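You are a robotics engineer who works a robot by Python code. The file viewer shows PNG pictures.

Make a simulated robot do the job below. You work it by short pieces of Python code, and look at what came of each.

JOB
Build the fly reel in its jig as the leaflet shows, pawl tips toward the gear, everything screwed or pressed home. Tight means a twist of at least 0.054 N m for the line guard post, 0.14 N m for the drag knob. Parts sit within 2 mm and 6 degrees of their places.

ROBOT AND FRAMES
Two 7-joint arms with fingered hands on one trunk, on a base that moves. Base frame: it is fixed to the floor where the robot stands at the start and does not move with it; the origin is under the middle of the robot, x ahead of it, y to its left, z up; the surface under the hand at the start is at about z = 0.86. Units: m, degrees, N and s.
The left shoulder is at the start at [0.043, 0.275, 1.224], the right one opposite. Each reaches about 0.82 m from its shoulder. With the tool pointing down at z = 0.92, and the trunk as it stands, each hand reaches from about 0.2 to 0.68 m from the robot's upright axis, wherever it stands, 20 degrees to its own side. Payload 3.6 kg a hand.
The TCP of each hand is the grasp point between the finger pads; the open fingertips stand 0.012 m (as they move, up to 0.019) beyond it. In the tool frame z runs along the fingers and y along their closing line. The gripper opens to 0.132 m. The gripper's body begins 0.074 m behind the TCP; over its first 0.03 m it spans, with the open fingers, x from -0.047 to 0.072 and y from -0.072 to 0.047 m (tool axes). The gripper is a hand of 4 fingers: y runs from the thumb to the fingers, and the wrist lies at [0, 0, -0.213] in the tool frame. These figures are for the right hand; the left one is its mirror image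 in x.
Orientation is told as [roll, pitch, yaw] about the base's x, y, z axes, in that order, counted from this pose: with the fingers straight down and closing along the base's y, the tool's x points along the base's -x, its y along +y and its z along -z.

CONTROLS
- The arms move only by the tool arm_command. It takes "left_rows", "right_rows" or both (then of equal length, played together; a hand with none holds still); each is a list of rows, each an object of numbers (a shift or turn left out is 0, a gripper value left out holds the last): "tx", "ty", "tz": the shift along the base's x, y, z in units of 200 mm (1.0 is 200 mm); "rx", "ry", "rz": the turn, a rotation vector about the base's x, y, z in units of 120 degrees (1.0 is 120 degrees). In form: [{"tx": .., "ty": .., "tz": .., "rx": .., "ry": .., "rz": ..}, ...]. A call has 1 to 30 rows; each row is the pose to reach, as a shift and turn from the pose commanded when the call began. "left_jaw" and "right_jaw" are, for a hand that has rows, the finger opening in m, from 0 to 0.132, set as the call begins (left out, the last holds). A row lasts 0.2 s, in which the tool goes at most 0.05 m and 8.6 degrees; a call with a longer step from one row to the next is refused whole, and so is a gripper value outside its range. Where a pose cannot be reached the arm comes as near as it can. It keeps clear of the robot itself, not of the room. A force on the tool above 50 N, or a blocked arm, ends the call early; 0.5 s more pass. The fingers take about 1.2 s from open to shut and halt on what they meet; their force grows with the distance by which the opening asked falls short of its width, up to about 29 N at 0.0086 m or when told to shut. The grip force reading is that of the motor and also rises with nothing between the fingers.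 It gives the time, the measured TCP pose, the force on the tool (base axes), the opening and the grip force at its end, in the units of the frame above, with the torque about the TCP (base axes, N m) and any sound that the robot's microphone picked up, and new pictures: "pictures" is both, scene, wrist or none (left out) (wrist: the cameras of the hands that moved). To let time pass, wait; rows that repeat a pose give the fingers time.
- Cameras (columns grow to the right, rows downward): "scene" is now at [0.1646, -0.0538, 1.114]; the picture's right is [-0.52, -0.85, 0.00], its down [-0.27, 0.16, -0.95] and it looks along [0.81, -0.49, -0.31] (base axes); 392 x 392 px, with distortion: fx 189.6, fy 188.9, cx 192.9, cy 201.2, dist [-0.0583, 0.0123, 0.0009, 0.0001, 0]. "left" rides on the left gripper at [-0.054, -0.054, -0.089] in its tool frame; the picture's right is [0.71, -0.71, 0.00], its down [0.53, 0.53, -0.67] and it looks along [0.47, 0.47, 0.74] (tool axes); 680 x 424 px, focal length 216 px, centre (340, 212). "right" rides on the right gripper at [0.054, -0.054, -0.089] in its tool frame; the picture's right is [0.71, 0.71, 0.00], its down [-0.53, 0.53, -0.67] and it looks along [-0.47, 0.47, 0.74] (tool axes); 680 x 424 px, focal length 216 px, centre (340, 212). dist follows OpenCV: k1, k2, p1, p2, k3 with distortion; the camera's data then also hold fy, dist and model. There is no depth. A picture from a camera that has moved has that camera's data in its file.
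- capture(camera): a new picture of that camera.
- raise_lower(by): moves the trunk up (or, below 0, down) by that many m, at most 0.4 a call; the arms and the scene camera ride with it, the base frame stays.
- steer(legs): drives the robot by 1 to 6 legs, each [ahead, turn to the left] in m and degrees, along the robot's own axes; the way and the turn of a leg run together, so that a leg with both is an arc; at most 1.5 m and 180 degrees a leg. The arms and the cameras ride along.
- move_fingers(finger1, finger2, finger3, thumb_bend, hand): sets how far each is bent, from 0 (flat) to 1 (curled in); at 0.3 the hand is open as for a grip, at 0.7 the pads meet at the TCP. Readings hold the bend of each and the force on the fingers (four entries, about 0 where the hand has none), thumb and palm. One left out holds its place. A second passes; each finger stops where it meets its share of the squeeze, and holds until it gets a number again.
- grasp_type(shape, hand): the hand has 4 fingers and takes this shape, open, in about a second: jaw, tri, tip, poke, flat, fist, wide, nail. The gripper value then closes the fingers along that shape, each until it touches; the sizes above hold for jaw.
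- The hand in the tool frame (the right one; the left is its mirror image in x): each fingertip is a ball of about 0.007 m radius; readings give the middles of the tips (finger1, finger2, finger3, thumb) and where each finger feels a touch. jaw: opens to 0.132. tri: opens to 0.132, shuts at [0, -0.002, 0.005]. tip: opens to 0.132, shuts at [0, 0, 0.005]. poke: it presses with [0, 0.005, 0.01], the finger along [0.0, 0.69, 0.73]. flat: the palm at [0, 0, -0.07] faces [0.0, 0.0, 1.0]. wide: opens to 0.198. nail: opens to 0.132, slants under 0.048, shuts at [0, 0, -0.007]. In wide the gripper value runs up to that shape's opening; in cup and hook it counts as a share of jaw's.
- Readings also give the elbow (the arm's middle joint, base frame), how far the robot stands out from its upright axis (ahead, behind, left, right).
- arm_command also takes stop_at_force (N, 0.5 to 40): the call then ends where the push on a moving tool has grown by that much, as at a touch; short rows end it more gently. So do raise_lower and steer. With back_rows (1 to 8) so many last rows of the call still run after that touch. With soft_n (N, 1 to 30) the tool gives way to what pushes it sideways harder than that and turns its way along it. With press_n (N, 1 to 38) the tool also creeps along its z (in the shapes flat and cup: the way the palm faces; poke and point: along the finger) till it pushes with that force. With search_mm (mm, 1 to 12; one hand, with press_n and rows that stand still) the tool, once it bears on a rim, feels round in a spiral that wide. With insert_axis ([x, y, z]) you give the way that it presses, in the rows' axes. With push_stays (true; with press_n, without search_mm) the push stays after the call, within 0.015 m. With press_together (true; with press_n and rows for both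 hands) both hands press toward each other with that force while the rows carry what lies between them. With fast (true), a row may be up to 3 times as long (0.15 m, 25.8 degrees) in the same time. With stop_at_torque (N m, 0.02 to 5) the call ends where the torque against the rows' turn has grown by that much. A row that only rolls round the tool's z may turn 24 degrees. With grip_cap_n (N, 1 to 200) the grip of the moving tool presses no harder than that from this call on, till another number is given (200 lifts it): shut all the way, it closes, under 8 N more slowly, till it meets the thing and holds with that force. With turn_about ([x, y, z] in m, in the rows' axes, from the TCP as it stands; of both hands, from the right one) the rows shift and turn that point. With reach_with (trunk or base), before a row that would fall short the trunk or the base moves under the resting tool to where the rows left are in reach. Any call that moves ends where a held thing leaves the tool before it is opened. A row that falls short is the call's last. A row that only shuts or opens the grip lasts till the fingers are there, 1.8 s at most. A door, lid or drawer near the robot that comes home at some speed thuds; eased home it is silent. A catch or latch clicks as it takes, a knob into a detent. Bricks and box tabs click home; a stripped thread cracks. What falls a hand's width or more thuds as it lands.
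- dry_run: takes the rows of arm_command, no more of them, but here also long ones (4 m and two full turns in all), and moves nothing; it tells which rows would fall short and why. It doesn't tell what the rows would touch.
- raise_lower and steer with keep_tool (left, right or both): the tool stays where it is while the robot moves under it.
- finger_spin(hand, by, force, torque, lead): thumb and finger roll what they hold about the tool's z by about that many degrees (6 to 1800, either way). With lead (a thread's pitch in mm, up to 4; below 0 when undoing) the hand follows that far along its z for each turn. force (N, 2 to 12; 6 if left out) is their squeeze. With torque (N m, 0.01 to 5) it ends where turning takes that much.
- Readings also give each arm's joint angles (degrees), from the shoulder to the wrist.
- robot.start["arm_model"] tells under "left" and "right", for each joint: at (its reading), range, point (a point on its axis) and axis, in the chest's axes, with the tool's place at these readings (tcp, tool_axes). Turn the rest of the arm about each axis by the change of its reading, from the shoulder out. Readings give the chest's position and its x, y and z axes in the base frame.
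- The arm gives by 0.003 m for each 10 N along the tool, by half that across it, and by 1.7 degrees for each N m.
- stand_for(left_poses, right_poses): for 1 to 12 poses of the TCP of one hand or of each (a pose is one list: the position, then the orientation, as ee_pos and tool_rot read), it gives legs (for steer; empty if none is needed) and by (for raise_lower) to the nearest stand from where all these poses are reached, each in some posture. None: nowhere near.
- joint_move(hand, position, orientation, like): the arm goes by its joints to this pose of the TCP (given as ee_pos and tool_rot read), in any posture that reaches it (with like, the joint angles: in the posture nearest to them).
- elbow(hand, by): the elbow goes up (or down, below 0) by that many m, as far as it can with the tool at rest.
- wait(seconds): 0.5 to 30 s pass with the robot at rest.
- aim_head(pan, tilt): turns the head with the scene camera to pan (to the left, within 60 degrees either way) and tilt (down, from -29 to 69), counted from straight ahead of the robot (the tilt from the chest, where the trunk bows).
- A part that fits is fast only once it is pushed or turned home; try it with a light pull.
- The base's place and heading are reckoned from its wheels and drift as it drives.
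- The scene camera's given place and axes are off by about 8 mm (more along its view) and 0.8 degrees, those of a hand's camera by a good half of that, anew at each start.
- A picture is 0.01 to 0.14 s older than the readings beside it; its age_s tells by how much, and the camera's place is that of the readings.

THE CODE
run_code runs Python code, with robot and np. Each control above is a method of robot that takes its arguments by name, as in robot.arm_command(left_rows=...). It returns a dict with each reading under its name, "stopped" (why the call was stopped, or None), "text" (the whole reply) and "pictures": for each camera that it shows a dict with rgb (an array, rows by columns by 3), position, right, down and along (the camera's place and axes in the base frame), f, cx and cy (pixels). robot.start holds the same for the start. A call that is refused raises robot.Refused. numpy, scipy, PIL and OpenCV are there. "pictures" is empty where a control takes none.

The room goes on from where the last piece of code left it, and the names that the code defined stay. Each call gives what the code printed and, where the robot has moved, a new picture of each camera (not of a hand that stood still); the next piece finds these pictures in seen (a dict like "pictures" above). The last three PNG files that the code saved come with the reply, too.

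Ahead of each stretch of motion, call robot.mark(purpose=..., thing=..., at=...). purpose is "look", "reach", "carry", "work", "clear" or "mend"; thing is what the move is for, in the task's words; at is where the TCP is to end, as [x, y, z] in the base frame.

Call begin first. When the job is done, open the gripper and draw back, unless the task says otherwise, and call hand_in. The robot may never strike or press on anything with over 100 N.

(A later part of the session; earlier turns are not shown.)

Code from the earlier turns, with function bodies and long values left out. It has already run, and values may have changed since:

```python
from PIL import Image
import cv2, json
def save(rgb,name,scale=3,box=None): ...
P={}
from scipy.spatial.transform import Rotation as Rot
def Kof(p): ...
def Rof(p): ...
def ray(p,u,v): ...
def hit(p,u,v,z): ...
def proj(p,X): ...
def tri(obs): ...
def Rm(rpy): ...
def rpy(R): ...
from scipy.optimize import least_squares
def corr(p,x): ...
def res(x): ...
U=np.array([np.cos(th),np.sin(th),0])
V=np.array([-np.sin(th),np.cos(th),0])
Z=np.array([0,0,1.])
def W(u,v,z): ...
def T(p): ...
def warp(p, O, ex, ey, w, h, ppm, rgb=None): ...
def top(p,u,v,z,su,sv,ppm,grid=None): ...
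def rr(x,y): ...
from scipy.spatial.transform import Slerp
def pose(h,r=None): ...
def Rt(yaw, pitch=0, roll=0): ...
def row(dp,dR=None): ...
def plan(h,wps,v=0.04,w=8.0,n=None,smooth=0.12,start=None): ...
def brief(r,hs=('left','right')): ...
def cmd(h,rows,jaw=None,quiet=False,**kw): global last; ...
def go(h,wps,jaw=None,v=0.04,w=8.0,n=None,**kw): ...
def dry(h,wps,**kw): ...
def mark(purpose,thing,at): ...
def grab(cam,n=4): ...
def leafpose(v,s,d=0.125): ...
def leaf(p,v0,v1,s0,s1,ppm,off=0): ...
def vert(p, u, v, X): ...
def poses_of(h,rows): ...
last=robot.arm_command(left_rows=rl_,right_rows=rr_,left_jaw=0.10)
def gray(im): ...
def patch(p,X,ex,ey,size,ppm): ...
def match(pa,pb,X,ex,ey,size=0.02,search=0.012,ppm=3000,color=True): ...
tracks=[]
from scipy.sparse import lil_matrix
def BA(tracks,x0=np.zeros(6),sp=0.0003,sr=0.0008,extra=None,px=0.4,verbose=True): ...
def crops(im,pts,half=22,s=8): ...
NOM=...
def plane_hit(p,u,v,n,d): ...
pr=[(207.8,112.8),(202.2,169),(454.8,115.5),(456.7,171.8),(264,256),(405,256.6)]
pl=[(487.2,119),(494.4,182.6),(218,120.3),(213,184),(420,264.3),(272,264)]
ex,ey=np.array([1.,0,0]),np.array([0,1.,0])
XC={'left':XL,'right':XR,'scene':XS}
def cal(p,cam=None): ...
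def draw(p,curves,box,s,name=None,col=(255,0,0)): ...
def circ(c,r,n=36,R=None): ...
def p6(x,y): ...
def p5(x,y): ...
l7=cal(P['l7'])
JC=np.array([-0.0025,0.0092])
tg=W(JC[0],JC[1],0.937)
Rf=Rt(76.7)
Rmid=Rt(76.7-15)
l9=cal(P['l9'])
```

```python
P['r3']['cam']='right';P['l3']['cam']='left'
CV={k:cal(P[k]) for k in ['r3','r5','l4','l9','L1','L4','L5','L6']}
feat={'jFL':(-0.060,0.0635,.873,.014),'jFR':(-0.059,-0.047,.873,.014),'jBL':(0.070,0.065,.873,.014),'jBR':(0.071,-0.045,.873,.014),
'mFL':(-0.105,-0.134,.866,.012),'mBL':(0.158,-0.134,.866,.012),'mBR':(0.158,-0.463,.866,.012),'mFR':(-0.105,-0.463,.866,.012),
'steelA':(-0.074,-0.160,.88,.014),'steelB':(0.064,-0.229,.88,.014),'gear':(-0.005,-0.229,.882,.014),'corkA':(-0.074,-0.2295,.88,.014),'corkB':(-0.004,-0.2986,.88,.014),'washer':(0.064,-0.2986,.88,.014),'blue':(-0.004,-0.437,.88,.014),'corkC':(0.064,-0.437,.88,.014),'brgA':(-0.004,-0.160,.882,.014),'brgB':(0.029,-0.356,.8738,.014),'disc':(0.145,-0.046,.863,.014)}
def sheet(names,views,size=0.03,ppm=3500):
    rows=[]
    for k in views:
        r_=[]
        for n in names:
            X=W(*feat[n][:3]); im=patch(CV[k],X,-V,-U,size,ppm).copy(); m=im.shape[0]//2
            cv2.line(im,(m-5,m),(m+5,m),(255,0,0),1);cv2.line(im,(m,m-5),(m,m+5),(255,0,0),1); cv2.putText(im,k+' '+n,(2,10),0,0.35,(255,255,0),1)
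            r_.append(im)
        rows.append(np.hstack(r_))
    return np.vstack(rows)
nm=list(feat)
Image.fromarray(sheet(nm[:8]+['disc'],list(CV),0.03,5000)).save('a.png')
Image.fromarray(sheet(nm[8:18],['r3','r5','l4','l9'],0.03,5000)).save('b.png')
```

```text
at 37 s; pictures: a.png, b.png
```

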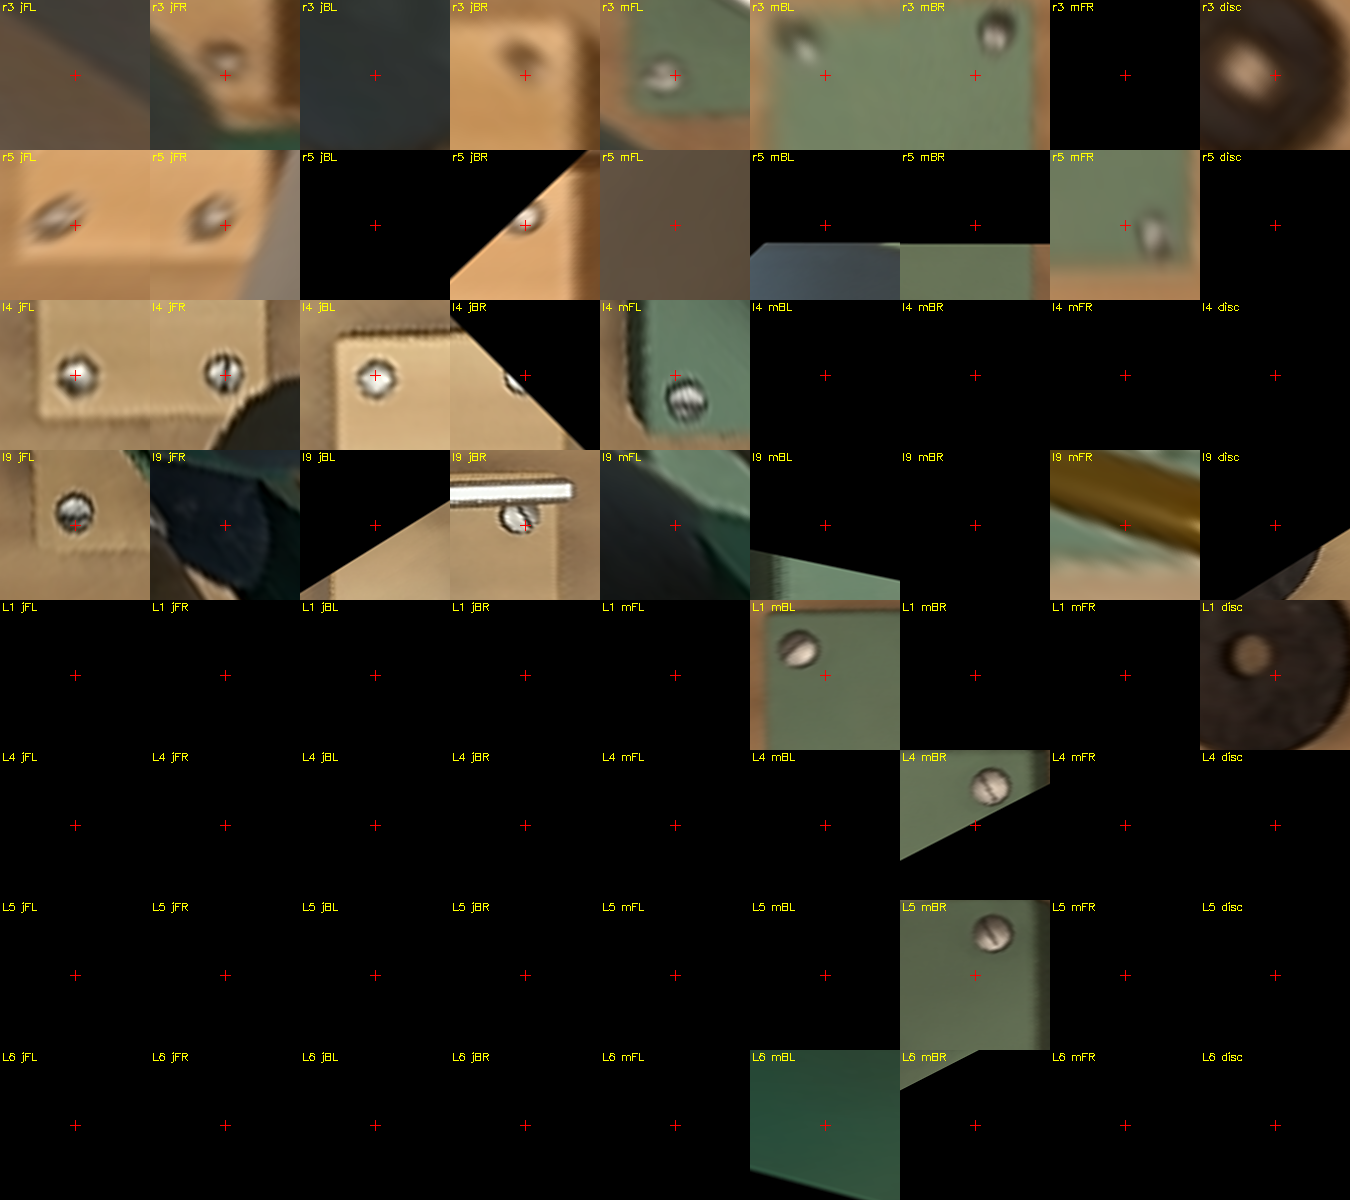

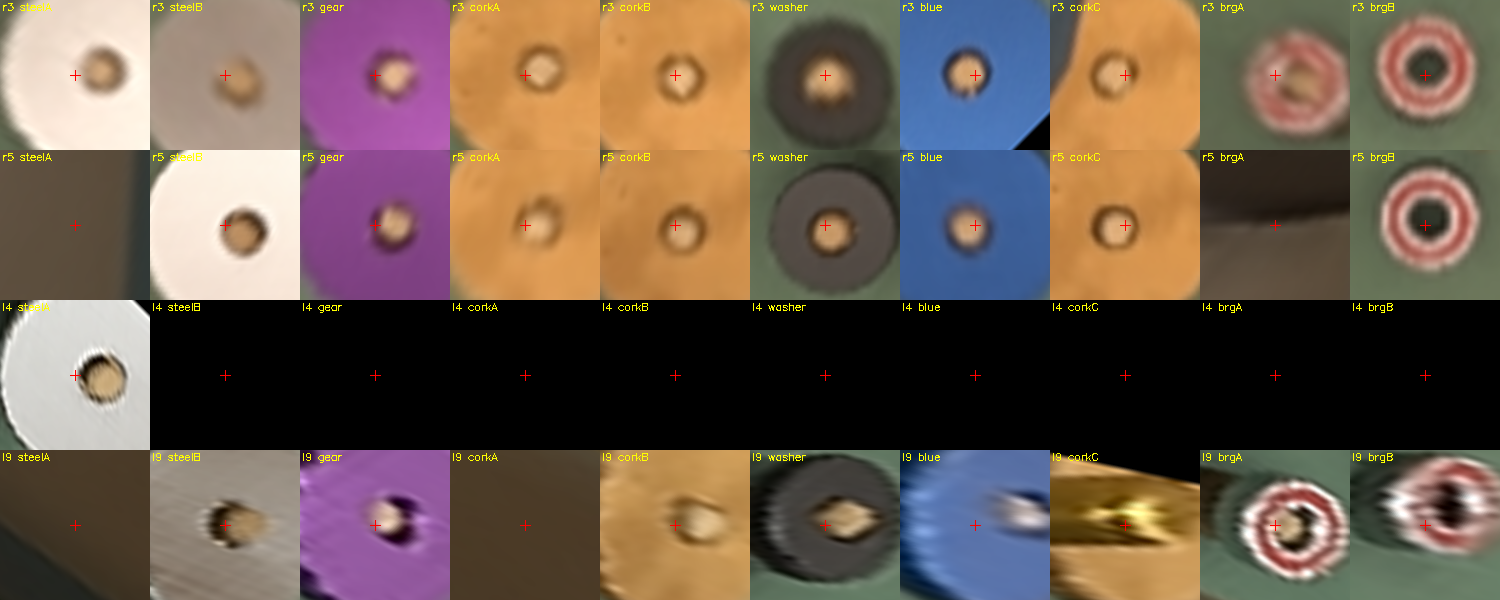

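```python
def picks(names,views,d,size=0.03,ppm=5000):
    c=size*ppm; out={}
    for k,l in d.items():
        for (x,y) in l:
            i=int(x//c); assert views[int(y//c)]==k,(k,x,y)
            X=W(*feat[names[i]][:3])-V*((x%c)-c/2)/ppm-U*((y%c)-c/2)/ppm
            out.setdefault(names[i],{})[k]=proj(CV[k],X)[0]
    return out
OB={}
OB.update(picks(nm[:8]+['disc'],list(CV),dict(r3=[(225,62),(523,57),(663,76),(800,42),(996,33),(1249,71)],r5=[(58,219),(211,219),(524,218),(1154,235)],l4=[(77,377),(224,374),(376,379),(686,400)],l9=[(74,513),(519,517)],L1=[(799,649),(1252,655)],L4=[(991,787)],L5=[(993,933)])))
OB.update(picks(nm[8:18],['r3','r5','l4','l9'],dict(r3=[(103,71),(240,82),(392,74),(541,69),(681,78),(829,81),(967,73),(1114,76),(1297,82),(1427,66)],r5=[(244,231),(394,226),(540,222),(682,230),(832,231),(968,227),(1115,227),(1430,218)],l4=[(102,378)],l9=[(231,524),(396,519),(694,521),(843,519),(1296,527),(1448,504)])))
from scipy.optimize._numdiff import approx_derivative, group_columns
def avg(p):
    q=dict(p)
    if 'tool' in p:
        t,R=p['tool']; n=NOM[p['cam']]
        q['position']=(np.array(p['position'])+t+R@n['position'])/2
        q['right'],q['down'],q['along']=(Rof(p)+Rof(n)@R.T)/2
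    return q
def fingres(xr,xl):
    cr=corr(NOM['right'],xr)
    F=np.array([plane_hit(cr,*pr[0],ex,.009),plane_hit(cr,*pr[1],ex,.011),plane_hit(cr,*pr[2],ey,-.009),plane_hit(cr,*pr[3],ey,-.010),plane_hit(cr,*pr[4],ey,0),plane_hit(cr,*pr[5],ex,0)])
    return (proj(corr(NOM['left'],xl),F*[-1,1,1])-pl).ravel()/1.2
def BA2(tracks,sp=0.0004,sr=0.0012,px=0.3):
    vs=sorted({k for _,t in tracks for k in t}); nv=len(vs); B={k:avg(P[k]) for k in vs}
    idx={k:[i for i,(_,t) in enumerate(tracks) if k in t] for k in vs}
    ob={k:np.array([tracks[i][1][k] for i in idx[k]]) for k in vs}
    off={k:0 if P[k]['cam']=='right' else 6 for k in vs}; a=12+6*nv
    def f(x):
        X=x[a:].reshape(-1,3); out=[]
        for j,k in enumerate(vs):
            out.append(((proj(corr(B[k],x[off[k]:off[k]+6]+x[12+6*j:18+6*j]),X[idx[k]])-ob[k])/px).ravel())
        out.append((x[12:a].reshape(-1,6)/np.array([sp]*3+[sr]*3)).ravel())
        out.append(x[:12]/np.array(([.005]*3+[.008]*3)*2)); out.append(fingres(x[:6],x[6:12]))
        return np.concatenate(out)
    x=np.concatenate([XC['right'],XC['left'],np.zeros(6*nv),np.array([X for X,_ in tracks]).ravel()])
    m=len(f(x)); S=lil_matrix((m,len(x)),dtype=int); r0=0
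    for j,k in enumerate(vs):
        for i in idx[k]:
            S[r0:r0+2,off[k]:off[k]+6]=1;S[r0:r0+2,12+6*j:18+6*j]=1;S[r0:r0+2,a+3*i:a+3+3*i]=1;r0+=2
    for i in range(6*nv): S[r0+i,12+i]=1
    S[r0+6*nv:,:12]=1; grp=group_columns(S)
    for it in range(10):
        r=f(x); Jm=approx_derivative(f,x,method='2-point',abs_step=1e-7,sparsity=(S,grp)).toarray()
        w=np.ones(m); w[:r0]=1/np.sqrt(1+(r[:r0]/2)**2)
        Jw=Jm*w[:,None]; H=Jw.T@Jw+1e-3*np.eye(len(x)); x=x-np.linalg.solve(H,Jw.T@(r*w))
    sd=np.sqrt(np.diag(np.linalg.inv(H))); r=f(x)
    for o_ in (0,6): print('mount',x[o_:o_+3]*1000,np.degrees(x[o_+3:o_+6]),'sd',sd[o_:o_+3]*1000,np.degrees(sd[o_+3:o_+6]))
    print('fing',np.round(r[-12:]*1.2,1))
    for j,k in enumerate(vs): d=x[12+6*j:18+6*j]; print(k,len(idx[k]),np.round(d[:3]*1000,2),np.round(np.degrees(d[3:]),2),end=' ; ')
    print()
    return x[:6],x[6:12],x[a:].reshape(-1,3),{k:corr(B[k],x[off[k]:off[k]+6]+x[12+6*j:18+6*j]) for j,k in enumerate(vs)}
def runBA():
    global CB,PT
    names=[n for n in OB if len(OB[n])>1]
    tr=[(W(*feat[n][:3]),OB[n]) for n in names]
    xr,xl,Xs,CB=BA2(tr+tracks[::2]); XC['right'],XC['left']=xr,xl
    PT={n:Xs[i] for i,n in enumerate(names)}
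    for n in names: print(n,np.round(T(PT[n])*1000,1),{k:np.round(proj(CB[k],PT[n])[0]-o,1).tolist() for k,o in OB[n].items()})
runBA()
```

```text
mount [ 4.0517 -0.0774 -5.187 ] [ 0.0419 -0.1558 -0.4755] sd [0.3536 0.6143 0.553 ] [0.0776 0.0673 0.0613]
mount [-3.646  -4.263   0.5728] [ 0.1167 -0.4434 -0.0134] sd [0.4334 0.6953 0.5709] [0.1535 0.1231 0.0938]
fing [-1.1 -0.5  0.6  0.2  0.1  0.2 -0.7  0.   0.5  0.3  2.1 -0.4]
L1 14 [ 0.32 -0.21  0.05] [0.01 0.02 0.  ] ; L2 27 [-0.29 -0.06  0.24] [-0.01 -0.02  0.  ] ; L3 43 [-0.21 -0.21 -0.06] [-0.01 -0.02  0.  ] ; L4 36 [-0.08 -0.17  0.05] [-0.03 -0.04 -0.02] ; L5 48 [0.06 0.55 0.37] [ 0.    0.05 -0.01] ; L6 39 [ 0.27  0.23 -0.3 ] [-0.    0.01  0.02] ; l4 4 [-0.16 -0.05 -0.05] [ 0.01 -0.01 -0.03] ; l9 8 [0.14 0.07 0.11] [-0.01 -0.02  0.04] ; r3 66 [ 0.06 -0.07 -0.51] [ 0.02 -0.04  0.02] ; r5 11 [-0.06 -0.1   0.08] [ 0.02  0.02 -0.02] ; 
jFR [-57.6 -45.5 873.3] {'r3': [0.1, 0.4], 'r5': [0.1, -0.0], 'l4': [0.0, -0.0]}
jBR [ 72.2 -44.5 873.2] {'r3': [0.4, -0.3], 'r5': [-0.0, -0.0], 'l9': [0.1, -0.0]}
mFL [-106.9 -133.   869.1] {'r3': [0.0, 0.0], 'l4': [-0.0, -0.0]}
mBL [ 161.4 -130.6  868.5] {'r3': [-0.0, -0.0], 'L1': [-0.0, 0.0]}
mBR [ 164.2 -467.1  868.6] {'r3': [-0.2, 0.1], 'L4': [-0.1, -0.1], 'L5': [0.3, 0.1]}
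disc [147.5 -37.1 859.6] {'r3': [0.0, 0.1], 'L1': [0.0, -0.0]}
jFL [-58.5  64.8 873.5] {'r5': [0.0, 0.1], 'l4': [-0.1, 0.1], 'l9': [0.1, -0.0]}
steelA [ -74.6 -164.5  879.1] {'r3': [0.2, -0.0], 'l4': [-0.0, -0.1]}
steelB [  62.3 -231.6  878.9] {'r3': [0.1, -0.1], 'r5': [0.0, -0.0], 'l9': [0.0, 0.0]}
gear [  -5.7 -232.5  881.7] {'r3': [-0.0, -0.1], 'r5': [-0.1, 0.0], 'l9': [0.0, -0.0]}
corkA [ -74.  -232.6  879.7] {'r3': [0.0, 0.0], 'r5': [0.0, -0.0]}
corkB [  -5.4 -300.1  879.8] {'r3': [0.1, 0.0], 'r5': [0.0, -0.0], 'l9': [0.0, 0.0]}
washer [  62.7 -299.8  879.9] {'r3': [-0.2, 0.1], 'r5': [-0.0, 0.1], 'l9': [-0.1, -0.0]}
blue [  -4.3 -436.4  880.4] {'r3': [0.0, 0.0], 'r5': [0.0, 0.0]}
corkC [  63.6 -435.9  879.7] {'r3': [-0.0, -0.0], 'r5': [-0.0, -0.0]}
brgA [  -6.1 -164.1  881.9] {'r3': [-0.2, 0.1], 'l9': [-0.1, 0.0]}
brgB [  30.3 -357.2  873.6] {'r3': [-0.1, -0.0], 'r5': [-0.1, -0.1], 'l9': [-0.1, 0.1]}
at 37 s; pictures: none, as the robot has not moved
```

```python
from scipy.ndimage import map_coordinates
def edges(p,X,Nn,rng=3.0,sign=0,step=0.25,blur=0.6):
    # X: 3D points on the outline, Nn: outward 3D normals; returns found pixels, pixel normals, strength
    a=proj(p,X); b=proj(p,X+Nn*2e-4); t=np.cross(Nn,p.get('axis',Z)); c=proj(p,X+t*2e-4)
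    tt=c-a; n=np.c_[-tt[:,1],tt[:,0]]; n/=np.linalg.norm(n,axis=1)[:,None]; n*=np.sign(((b-a)*n).sum(1))[:,None]
    return edges2(p,a,n,rng,sign,step,blur)
def edges2(p,a,n,rng=3.0,sign=0,step=0.25,blur=0.6):
    s=np.arange(-rng,rng+1e-6,step); q=a[:,None]+s[None,:,None]*n[:,None]
    im=cv2.GaussianBlur(p['rgb'].astype(np.float32),(0,0),blur)
    val=np.stack([map_coordinates(im[...,c],[q[...,1]-.5,q[...,0]-.5],order=3,mode='nearest') for c in range(3)],-1)
    g=np.gradient(val,axis=1)/step
    g=np.linalg.norm(g,axis=2) if np.isscalar(sign) and sign==0 else g@(np.ones(3)*sign/np.sqrt(3) if np.isscalar(sign) else np.array(sign)/np.linalg.norm(sign))
    i=np.clip(g.argmax(1),1,len(s)-2); k=np.arange(len(a)); g0,g1,g2=g[k,i-1],g[k,i],g[k,i+1]
    d=np.clip(.5*(g0-g2)/np.minimum(g0-2*g1+g2,-1e-6),-1,1)
    ok=(g.argmax(1)>0)&(g.argmax(1)<len(s)-1)
    return a+(s[i]+d*step)[:,None]*n,n,g1*ok
l4=CB['l4'];l9=CB['l9'];l5=cal(P['l5']);l6=cal(P['l6']);l7=cal(P['l7'])
Image.fromarray(np.hstack([top(l4,0.005,0.01,0.8785,0.16,0.14,5000,0.01),top(l9,0.005,0.01,0.8785,0.16,0.14,5000,0.01)])).save('a.png')
Image.fromarray(np.hstack([top(l7,0.05,0.425,0.8665,0.16,0.14,5000,0.01),top(l9,0.015,0.01,0.8665+0.0292,0.16,0.14,5000,0.01)])).save('b.png')
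```

```text
at 37 s; pictures: a.png, b.png
```

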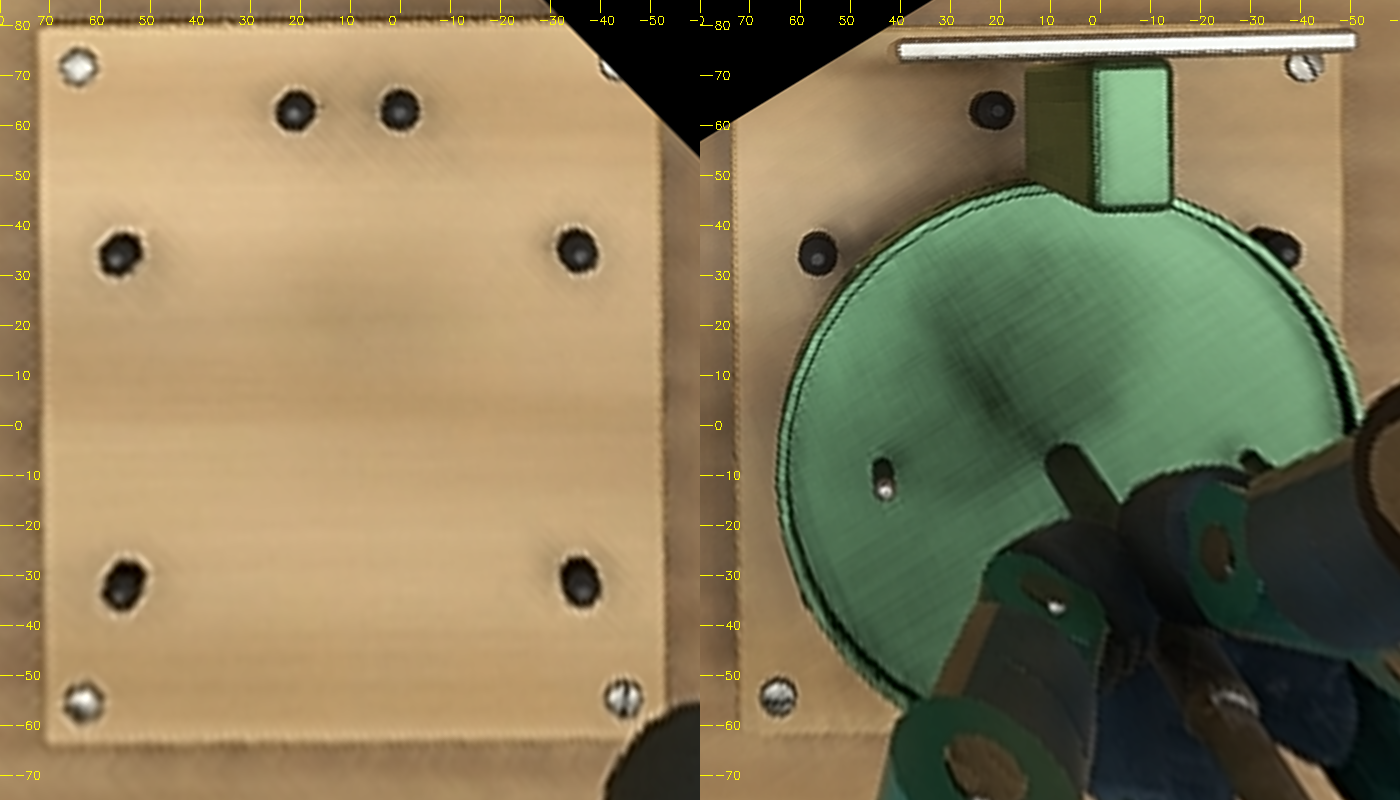

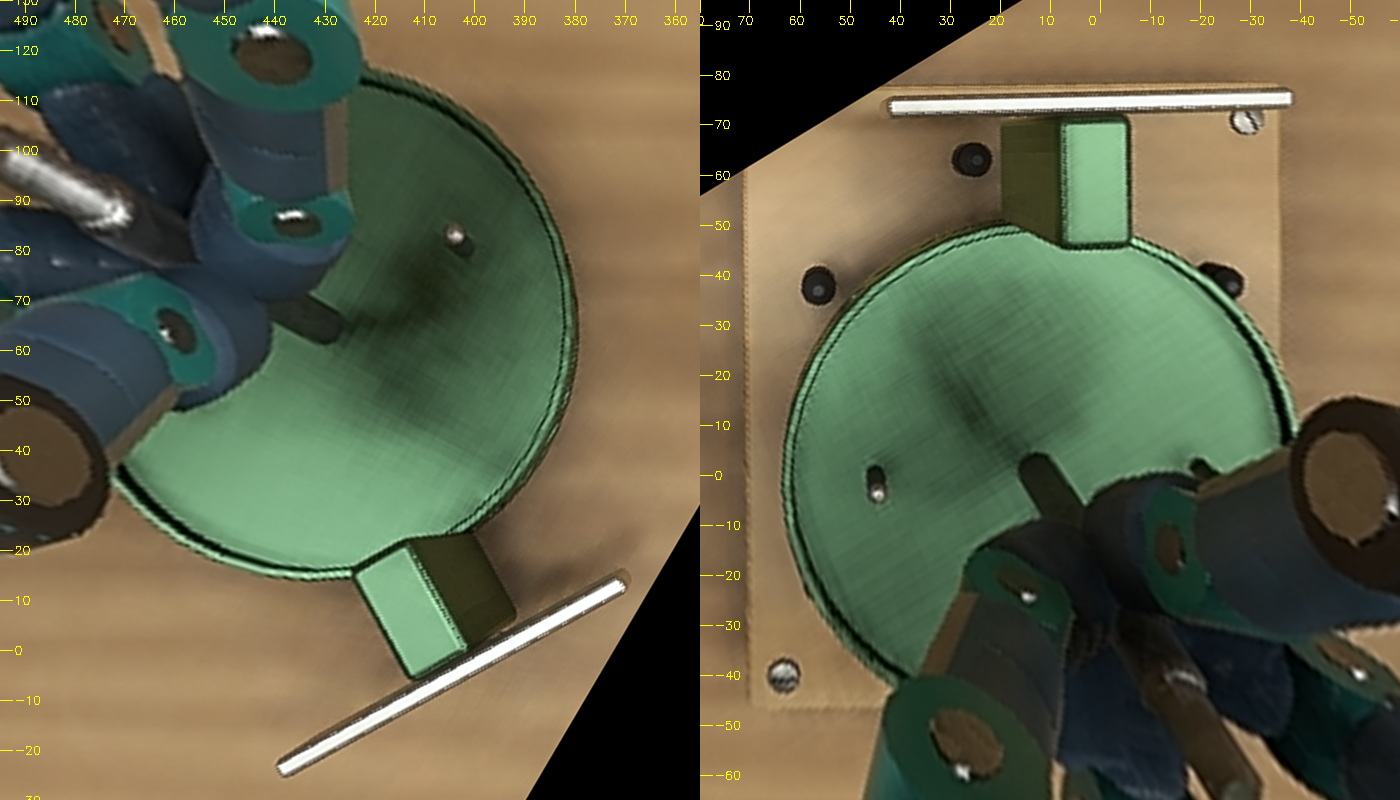

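```python
dR=Rot.from_euler('z',-0.6,degrees=True).as_matrix()
d=-0.0022*V
cmd('left',[row(d-z*Z,dR) for z in (0.003,0.007,0.010,0.013,0.015,0.017,0.019,0.021)],stop_at_force=4)
P['l10']=grab('left',6); l10=cal(P['l10'])
Image.fromarray(top(l10,0.005,0.01,0.8785,0.16,0.14,6500,0.01)).save('a.png')
```

```text
t 38.4 stopped: stopped in row 5 (left hand): the force on the tool changed by as much as was asked; the commanded pose now lies on the row's line, as far along as the tool got
left uvz [ -1.4   7.9 927.7] rpy [ 0.2 -0.1 76.2] F [1.3, 0.4, 0.4] M [0.01, 0.0, 0.03] gap 0.0021 grip 17.9 q [92.6, 13.4, -89.9, 86.3, -88.2, 73.1, 76.4]
  >> left joints allow a turn about the tool's z of: [240.0, -100.0]
  >> stopped in row 5 (left hand): the force on the tool changed by as much as was asked; the commanded pose now lies on the row's line, as far along as the tool got
at 38 s; pictures: scene, left, a.png
```

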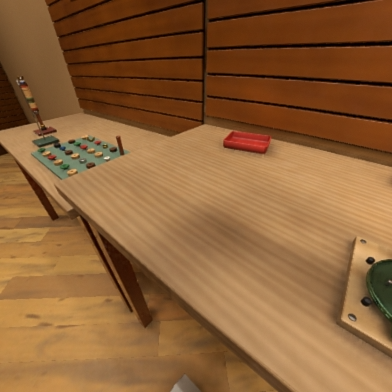

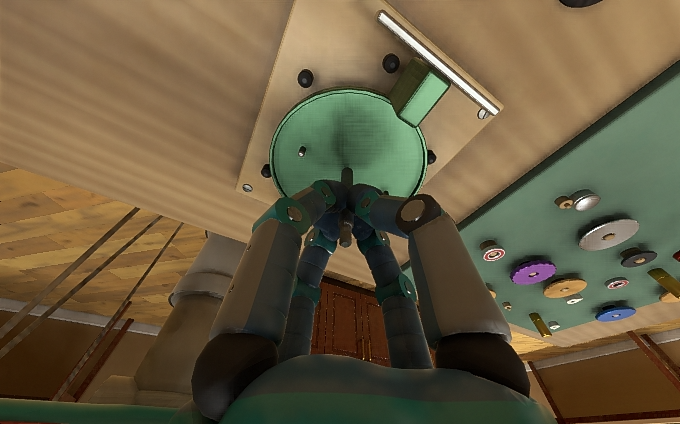

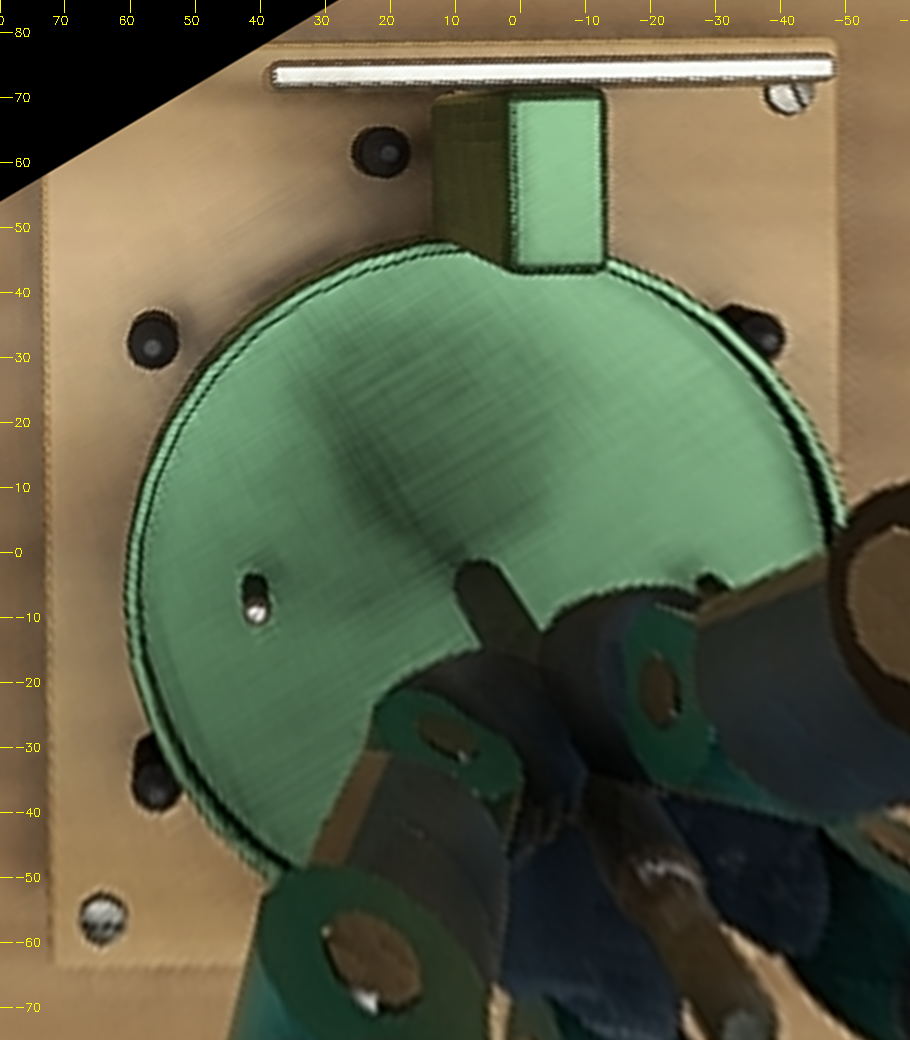

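```python
def pix(p,u,v,z,su,sv,ppm,x,y): return proj(p,W(u+su/2-y/ppm,v+sv/2-x/ppm,z))[0]
a=lambda x,y:pix(l10,0.005,0.01,0.8785,0.16,0.14,6500,x,y)
b=lambda x,y:pix(l4,0.005,0.01,0.8785,0.16,0.14,5000,x,y)
for n,pa,pb in [('pinFarL',a(152,348),b(118,257)),('pinStemL',a(388,154),b(295,114)),('pinFarR',a(766,340),b(579,254)),('pinNearL',a(157,789),b(122,592)),('FL',a(103,918),b(84,702))]:
    A,e=tri([(l10,*pa),(l4,*pb)]);print(n,T(A)*1000,e)
for z in (0.885,0.886,0.887):
    print(z,[np.round(T(hit(l10,*q_,z))*1000,1) for q_ in (a(254,585),a(479,585),a(711,585))])
# rim (outer silhouette) fit
def fitcirc(p,c,r,a0=0,a1=360,n=60,rng=2.5,sign=0,it=3,fixr=False,mask=None,ret=False):
    c=np.array(c,float); an=np.radians(np.linspace(a0,a1,n,endpoint=False)) if np.isscalar(a0) else np.radians(a0)
    Nn=np.outer(np.cos(an),U)+np.outer(np.sin(an),V)
    for i in range(it):
        q_,_,g=edges(p,c+r*Nn,Nn,rng if i<it-1 else min(rng,1.5),sign)
        ok=g>0.3*np.median(g[g>0])
        if mask is not None: ok&=mask(q_)
        H=np.array([hit(p,*x,c[2]) for x in q_[ok]])
        o=least_squares(lambda x:(np.linalg.norm(H[:,:2]-x[:2],axis=1)-(r if fixr else x[2]))*1000,[c[0],c[1],r],loss='cauchy',f_scale=0.2,x_scale=1e-3)
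        c[:2]=o.x[:2]; r=r if fixr else o.x[2]
    if ret: return c,r,np.median(abs(o.fun)),H
    return c,r,np.median(abs(o.fun))
for p,c,ang in [(l5,W(0.0645,0.4305,0.8675),np.r_[0:190:5,230:360:5]),(l6,W(0.0645,0.4305,0.8675),np.r_[130:190:3,230:310:3]),(l10,W(-0.001,0.0095,0.888),np.r_[-80:-15:3,15:140:3])]:
    for rr0 in (0.0488,):
        c_,r_,e=fitcirc(p,c,rr0,ang,sign=1,rng=2); print(T(c_)*1000,r_*1000,e)
Image.fromarray(np.hstack([top(l10,0.005,0.01,0.883,0.16,0.14,5000,0.01),top(l10,0.005,0.01,0.8865,0.16,0.14,5000,0.01)])).save('a.png')
```

```text
pinFarL [ 32.6382  56.4731 878.9567] [array([ 1. , -1.8]), array([0.5, 0.8])]
pinStemL [ 61.8312  20.7506 879.6828] [array([ 0.4, -1.2]), array([0.4, 0.3])]
pinFarR [ 34.255  -35.3617 882.1045] [array([ 0.7, -0.9]), array([0.4, 0.6])]
pinNearL [-31.0481  55.0031 884.8031] [array([ 1.2, -0.3]), array([-0.2,  0.6])]
FL [-55.4961  63.6281 878.8932] [array([ 0.8, -0.1]), array([-0.2,  0.4])]
0.885 [array([ -1.7,  41.5, 885. ]), array([ -1.7,   8.5, 885. ]), array([ -1.7, -25.5, 885. ])]
0.886 [array([ -1.2,  41.5, 886. ]), array([ -1.2,   8.8, 886. ]), array([ -1.2, -24.9, 886. ])]
0.887 [array([ -0.7,  41.6, 887. ]), array([ -0.7,   9.2, 887. ]), array([ -0.7, -24.3, 887. ])]
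[ 64.6051 430.6383 867.5   ] 49.97327809204786 0.11955067883504325
[ 64.6712 430.5278 867.5   ] 49.884188475007946 0.05305417905913934
[ -1.418    9.2865 888.    ] 49.25451594234563 0.06917052975499022
at 38 s; pictures: a.png
```

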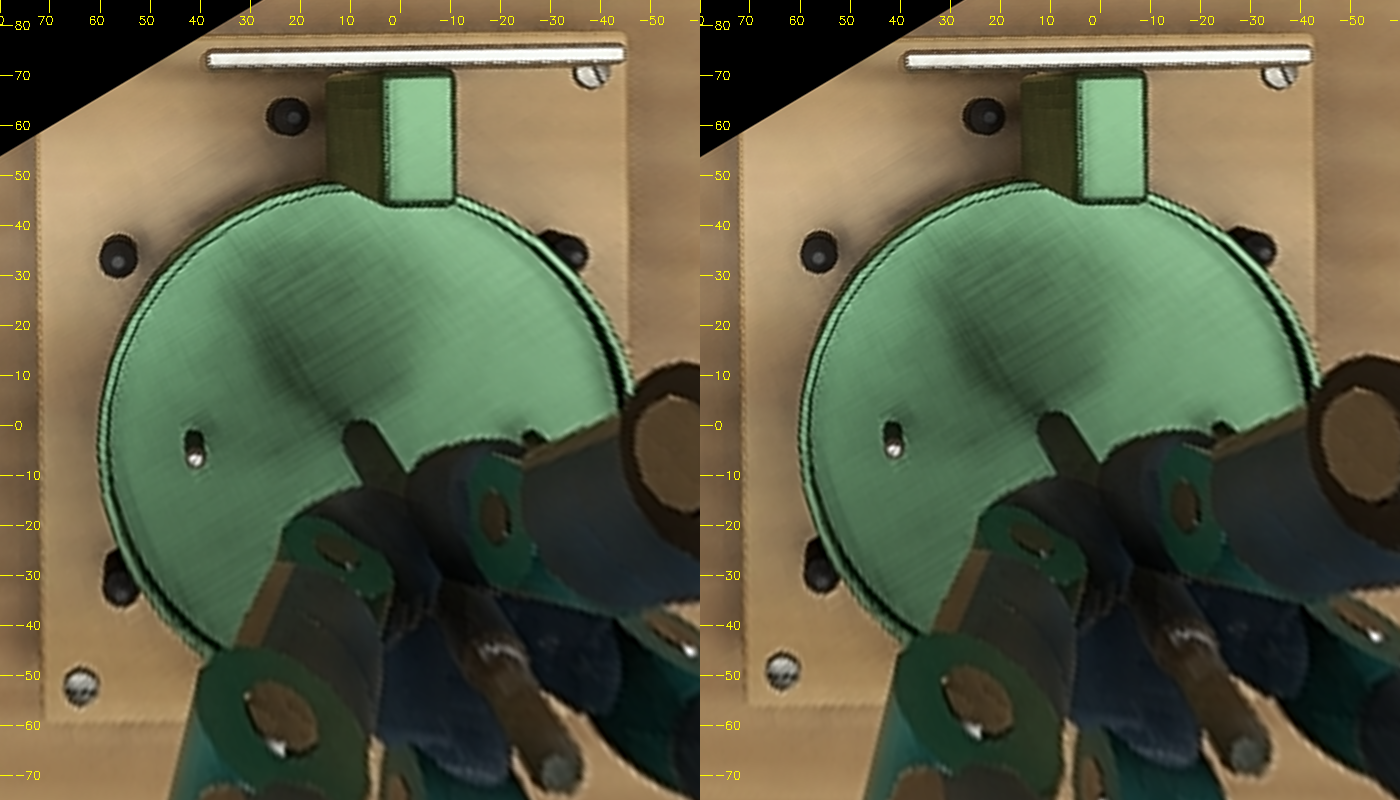

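```python
d=0.0026*U+0.0014*V
cmd('left',[row(d*0.5+0.0005*Z)]+[row(d-z*Z) for z in (0,0.001,0.003,0.005,0.007,0.009,0.011,0.013)],stop_at_force=5)
P['l11']=grab('left',6); l11=cal(P['l11'])
Image.fromarray(top(l11,0.005,0.01,0.8785,0.16,0.14,6500,0.01)).save('a.png')
c_,r_,e=fitcirc(l11,W(0.0004,0.0102,pose('left')[0][2]-0.9277+0.8863),0.0493,np.r_[-80:-15:3,15:140:3],sign=1,rng=2); print(T(c_)*1000,r_*1000,e)
```

```text
t 40.2 stopped: stopped in row 6 (left hand): the force on the tool changed by as much as was asked; the commanded pose now lies on the row's line, as far along as the tool got
left uvz [  0.9   8.7 922.2] rpy [ 0.2 -0.1 76.2] F [-0.3, -0.5, -1.2] M [0.0, 0.02, -0.02] gap 0.0021 grip 17.6 q [92.2, 13.3, -90.2, 85.9, -88.5, 72.8, 76.1]
  >> left joints allow a turn about the tool's z of: [240.0, -100.0]
  >> stopped in row 6 (left hand): the force on the tool changed by as much as was asked; the commanded pose now lies on the row's line, as far along as the tool got
[  0.1664   8.8584 880.8   ] 50.00046953725117 0.08287691355229887
at 40 s; pictures: scene, left, a.png
```

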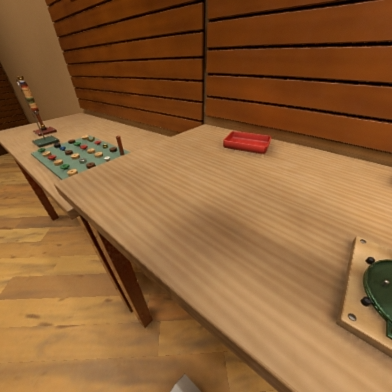

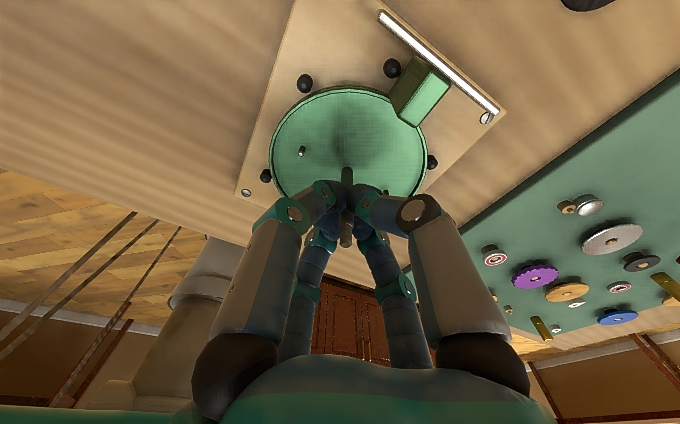

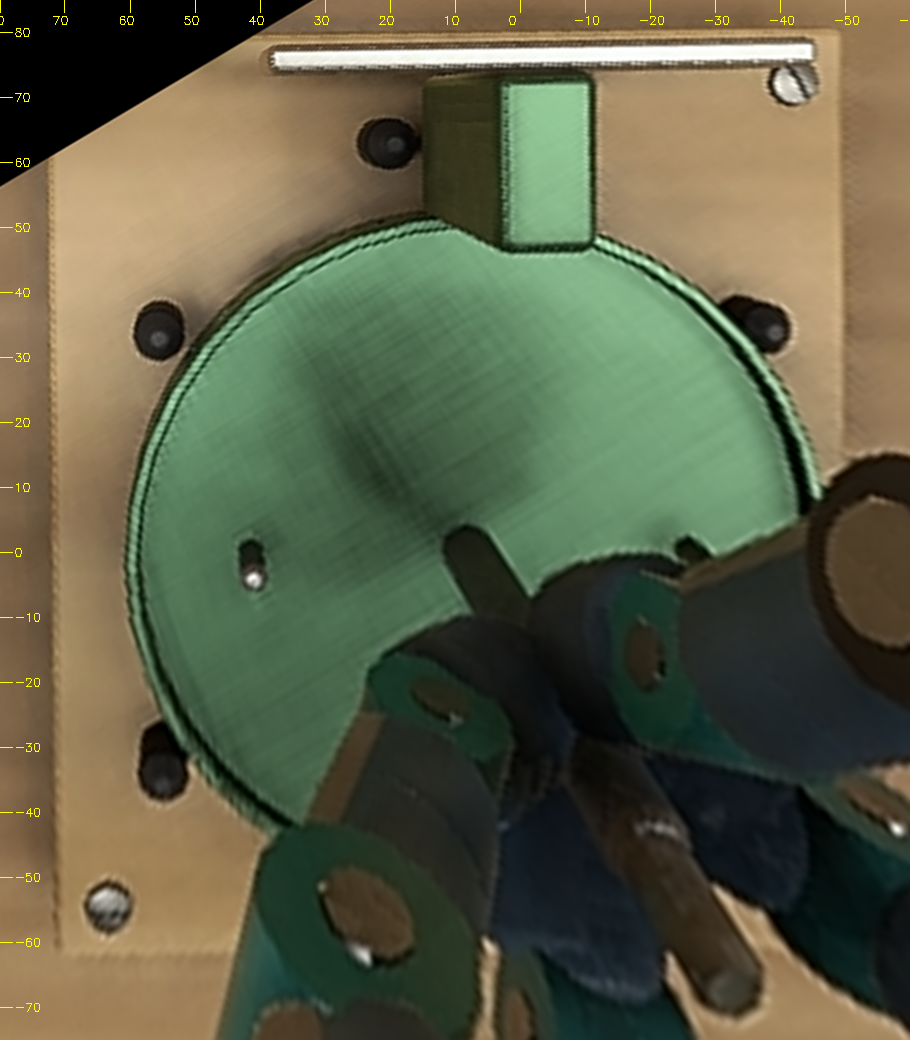

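```python
mark('work','reel frame',pose('left')[0]-0.002*Z)
cmd('left',[row([0,0,0])]*5,press_n=5)
P['l12']=grab('left',6); l12=cal(P['l12'])
Image.fromarray(top(l12,0.005,0.01,0.8785,0.16,0.14,6500,0.01)).save('a.png')
c_,r_,e=fitcirc(l12,W(0.0004,0.0102,0.8795),0.0499,np.r_[-80:-15:3,15:140:3],sign=1,rng=2); print(T(c_)*1000,r_*1000,e)
```

```text
t 41.7 stopped: None
left uvz [  1.1   8.2 920.6] rpy [ 0.  -0.1 76. ] F [-0.2, -0.8, 4.7] M [0.01, 0.04, -0.01] gap 0.0022 grip 17.6 q [91.9, 13.2, -90.4, 85.6, -88.6, 72.5, 75.9]
  >> left joints allow a turn about the tool's z of: [240.0, -100.0]
[ -0.6531   8.4588 879.5   ] 50.81336068611539 0.06328807070337186
at 42 s; pictures: scene, a.png
```

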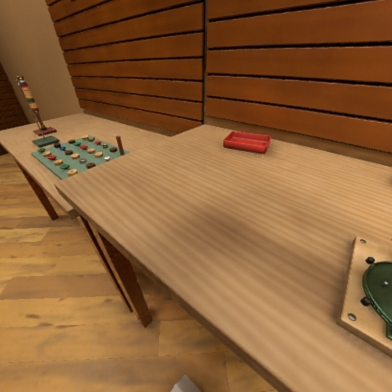

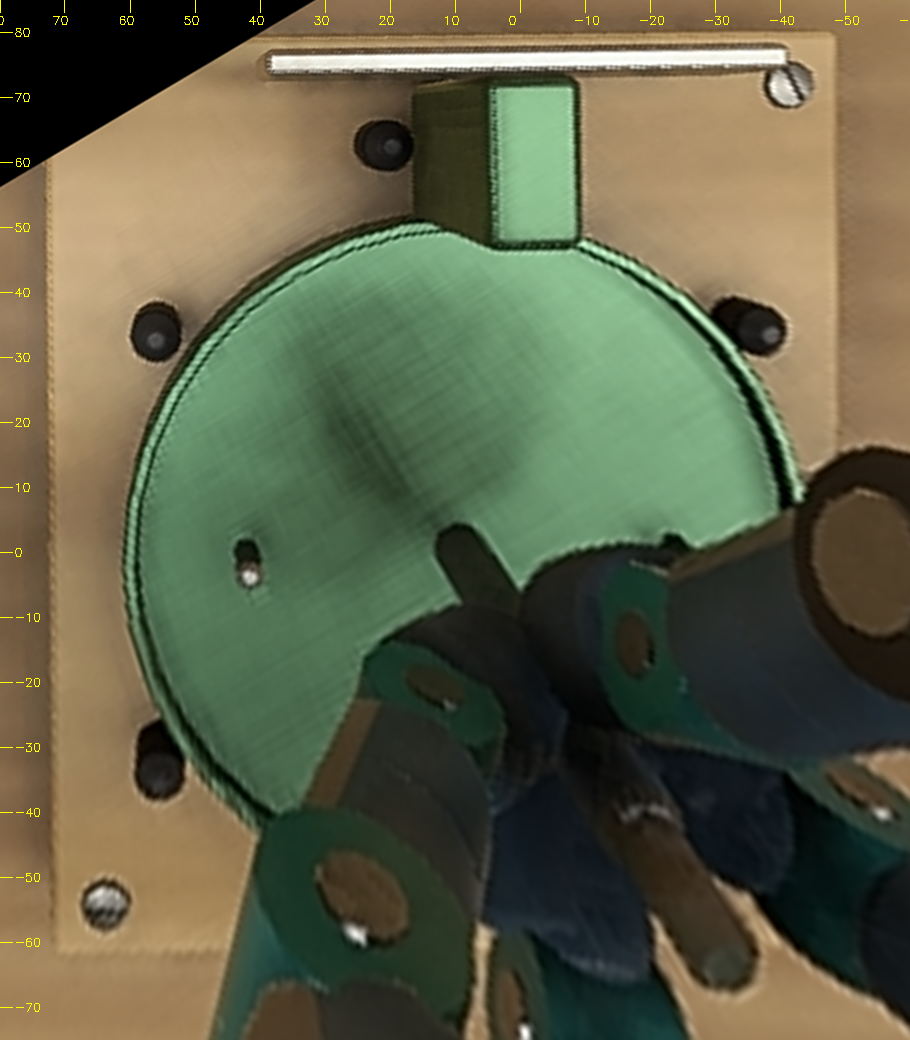

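```python
C=np.array([0.0006,0.0100])
from matplotlib.path import Path as MP
```

```text
Traceback (most recent call last):
  File "code35", line 3, in <module>
    from matplotlib.path import Path as MP
ModuleNotFoundError: No module named 'matplotlib'
at 42 s; pictures: none, as the robot has not moved
```

```python
C=np.array([0.0006,0.0100])
poly=np.array([(100,424),(185,385),(195,340),(205,215),(240,172),(290,150),(410,150),(495,165),(520,210),(535,350),(540,390),(600,424)],np.float32)
key=np.array([W(C[0]+a,C[1]+b,z) for a,b,z in [(0,0,.875),(0,0,.96),(-.052,.02,.875),(-.052,.02,.925),(-.052,-.02,.925),(0,.045,.875),(0,.035,.955),(0,-.035,.955),(.05,0,.875),(.05,0,.925)]])
body=np.array([[s*a,0,z] for s in(1,-1) for a,z in [(.033,.012),(.065,-.04),(.055,-.09)]]+[[0,s*a,z] for s in(1,-1) for a,z in [(.033,.012),(.065,-.04),(.055,-.09)]]+[[-.06,-.06,-.08],[0,0,-.21]])
cl=corr(NOM['left'],XC['left'])
def evalp(x,full=False):
    R=Rt(x[0],x[1],x[2]); az,D,zc=x[3:]
    cam=W(C[0]+D*np.cos(np.radians(az)),C[1]+D*np.sin(np.radians(az)),zc); t=cam-R@cl['position']
    k=(key-t)@R; uv=proj(cl,k); dep=(k-cl['position'])@Rof(cl)[2]
    if dep.min()<0.03: return 1e3
    pen=0
    for a in uv:
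        pen+=max(0,8-a[0])+max(0,a[0]-672)+max(0,8-a[1])+max(0,a[1]-416)+max(0,cv2.pointPolygonTest(poly,(float(a[0]),float(a[1])),True)+3)
    b=body@R.T+t; rad=np.linalg.norm((b-W(C[0],C[1],0))[:,:2],axis=1)
    pen+=2000*max(0,0.165-rad[:-1].min())+2000*max(0,0.885-b[:,2].min())+2000*max(0,0.2-rad[-1])
    tilt=np.degrees(np.arccos(-R[2,2])); pen+=max(0,tilt-40)+abs(az-104)*0.3
    el=np.degrees(np.arctan2(zc-0.91,D)); pen+=max(0,el-20)+max(0,12-el)
    c=(W(C[0],C[1],0.92)-t)@R; h=np.cross(Z,cam-W(C[0],C[1],0.92));h/=np.linalg.norm(h)
    rh=np.linalg.norm(proj(cl,c+1e-3*h@R)-proj(cl,c)); rv=np.linalg.norm(proj(cl,c+1e-3*Z@R)-proj(cl,c))
    if full: return t,R,rh,rv,pen,uv,tilt
    return pen*0.05-rh-0.3*rv
from scipy.optimize import minimize
rng=np.random.default_rng(0); sol=[]
for i in range(30):
    x0=[rng.uniform(-130,60),rng.uniform(-30,30),rng.uniform(-30,30),104,0.22,0.975]
    o=minimize(lambda y:evalp(y*[30,30,30,10,.03,.03]),np.array(x0)/[30,30,30,10,.03,.03],method='Nelder-Mead',options=dict(maxfev=700))
    sol.append((o.fun,o.x*[30,30,30,10,.03,.03]))
sol.sort(key=lambda s:s[0])
for f,x in sol[:12]:
    t,R,rh,rv,pen,uv,tilt=evalp(x,True); print(round(f,2),np.round(x,3),T(t),round(rh,2),round(rv,2),round(pen,1),round(tilt),np.round(uv[0]))
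```

```text
-2.33 [ 63.797  15.471 -25.95  105.749   0.241   0.99 ] [-0.1111  0.1723  0.9093] 1.81 1.8 0.5 30 [518.  89.]
-0.49 [ 22.069 -18.702 -30.296  83.417   0.215   1.085] [0.0026 0.2177 0.9709] 1.29 1.56 25.3 35 [514.  98.]
0.2 [-187.636   23.544    5.585   73.894    0.253    1.193] [0.1473 0.1806 1.1435] 1.48 0.63 37.3 24 [111.  69.]
Traceback (most recent call last):
  File "code36", line 31, in <module>
    t,R,rh,rv,pen,uv,tilt=evalp(x,True); print(round(f,2),np.round(x,3),T(t),round(rh,2),round(rv,2),round(pen,1),round(tilt),np.round(uv[0]))
    ^^^^^^^^^^^^^^^^^^^^^
TypeError: cannot unpack non-iterable float object
at 42 s; pictures: none, as the robot has not moved
```

```python
sol=[]
for x0 in [[63.8,15.5,-26,105,.241,.99],[70,10,-30,105,.23,.98],[55,20,-20,105,.23,.98],[-10,-20,-28,104,.23,.98],[0,-15,-30,104,.23,.98],[-20,-25,-20,104,.23,.98],[80,20,-10,104,.23,.98]]:
    sc=np.array([30,30,30,10,.03,.03]); y=np.array(x0)/sc
    for k in range(2):
        o=minimize(lambda y:evalp(y*sc),y,method='Nelder-Mead',options=dict(maxfev=700,initial_simplex=np.vstack([y,y+0.25*np.eye(6)]))); y=o.x
    sol.append((o.fun,o.x*sc))
sol.sort(key=lambda s:s[0])
for f,x in sol:
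    if f>10: continue
    t,R,rh,rv,pen,uv,tilt=evalp(x,True); print(round(f,2),np.round(x,3),T(t),'wrist',T(t-0.213*R[:,2]),round(rh,2),round(rv,2),round(pen,1),round(tilt),np.round(uv[:2]).ravel())
```

```text
-2.47 [ 65.635  22.008 -21.514 104.122   0.241   0.979] [-0.1126  0.1679  0.909 ] wrist [-0.1531  0.2677  1.0928] 1.95 1.75 0.0 30 [521.  82. 667. 112.]
-2.45 [ 64.388  19.232 -21.849 103.356   0.239   0.986] [-0.1086  0.1706  0.9113] wrist [-0.1519  0.2636  1.098 ] 1.93 1.78 0.2 29 [522.  85. 672. 112.]
-2.43 [ 64.236  21.239 -20.547 102.158   0.24    0.984] [-0.1072  0.1716  0.9131] wrist [-0.1431  0.2692  1.099 ] 1.94 1.73 0.6 29 [521.  82. 665. 114.]
-2.4 [ 73.305  25.196 -11.411 104.      0.239   0.993] [-0.1179  0.163   0.9328] wrist [-0.1328  0.2602  1.1218] 1.95 1.51 0.0 28 [521.  78. 639. 129.]
at 42 s; pictures: none, as the robot has not moved
```

```python
tP,RP=evalp(sol[0][1],True)[:2]
p0,Ra=pose('left')
rows=[row(0.001*Z)]*3+plan('left',[(p0+0.04*Z,None,0.015),(W(-0.04,0.08,0.965),Slerp([0,1],Rot.from_matrix([Ra,RP]))(0.4).as_matrix()),(tP,RP)],v=0.03,w=6)
print(robot.dry_run(left_rows=rows)['text'])
mark('clear','reel frame',tP)
cmd('left',rows,jaw=0.035)
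P['o1']=grab('left',8)
save(P['o1']['rgb'],'a.png',4,(400,0,680,220))
```

```text
every row is in reach
left fingertips at the last pose, as now bent (base frame): [[0.432, -0.178, 0.898], [0.421, -0.179, 0.898], [0.423, -0.188, 0.903], [0.433, -0.186, 0.905]]
t 45.5 stopped: None
left uvz [-111.8  168.1  904.6] rpy [-21.2  22.4  65.6] F [-0.8, -0.2, -0.1] M [0.0, 0.01, 0.04] gap 0.036 grip 0.1 q [96.3, 49.1, -125.6, 144.4, -163.3, 39.7, 128.7]
  >> left joints allow a turn about the tool's z of: [300.0, -50.0]
at 45 s; pictures: scene, left, a.png
```

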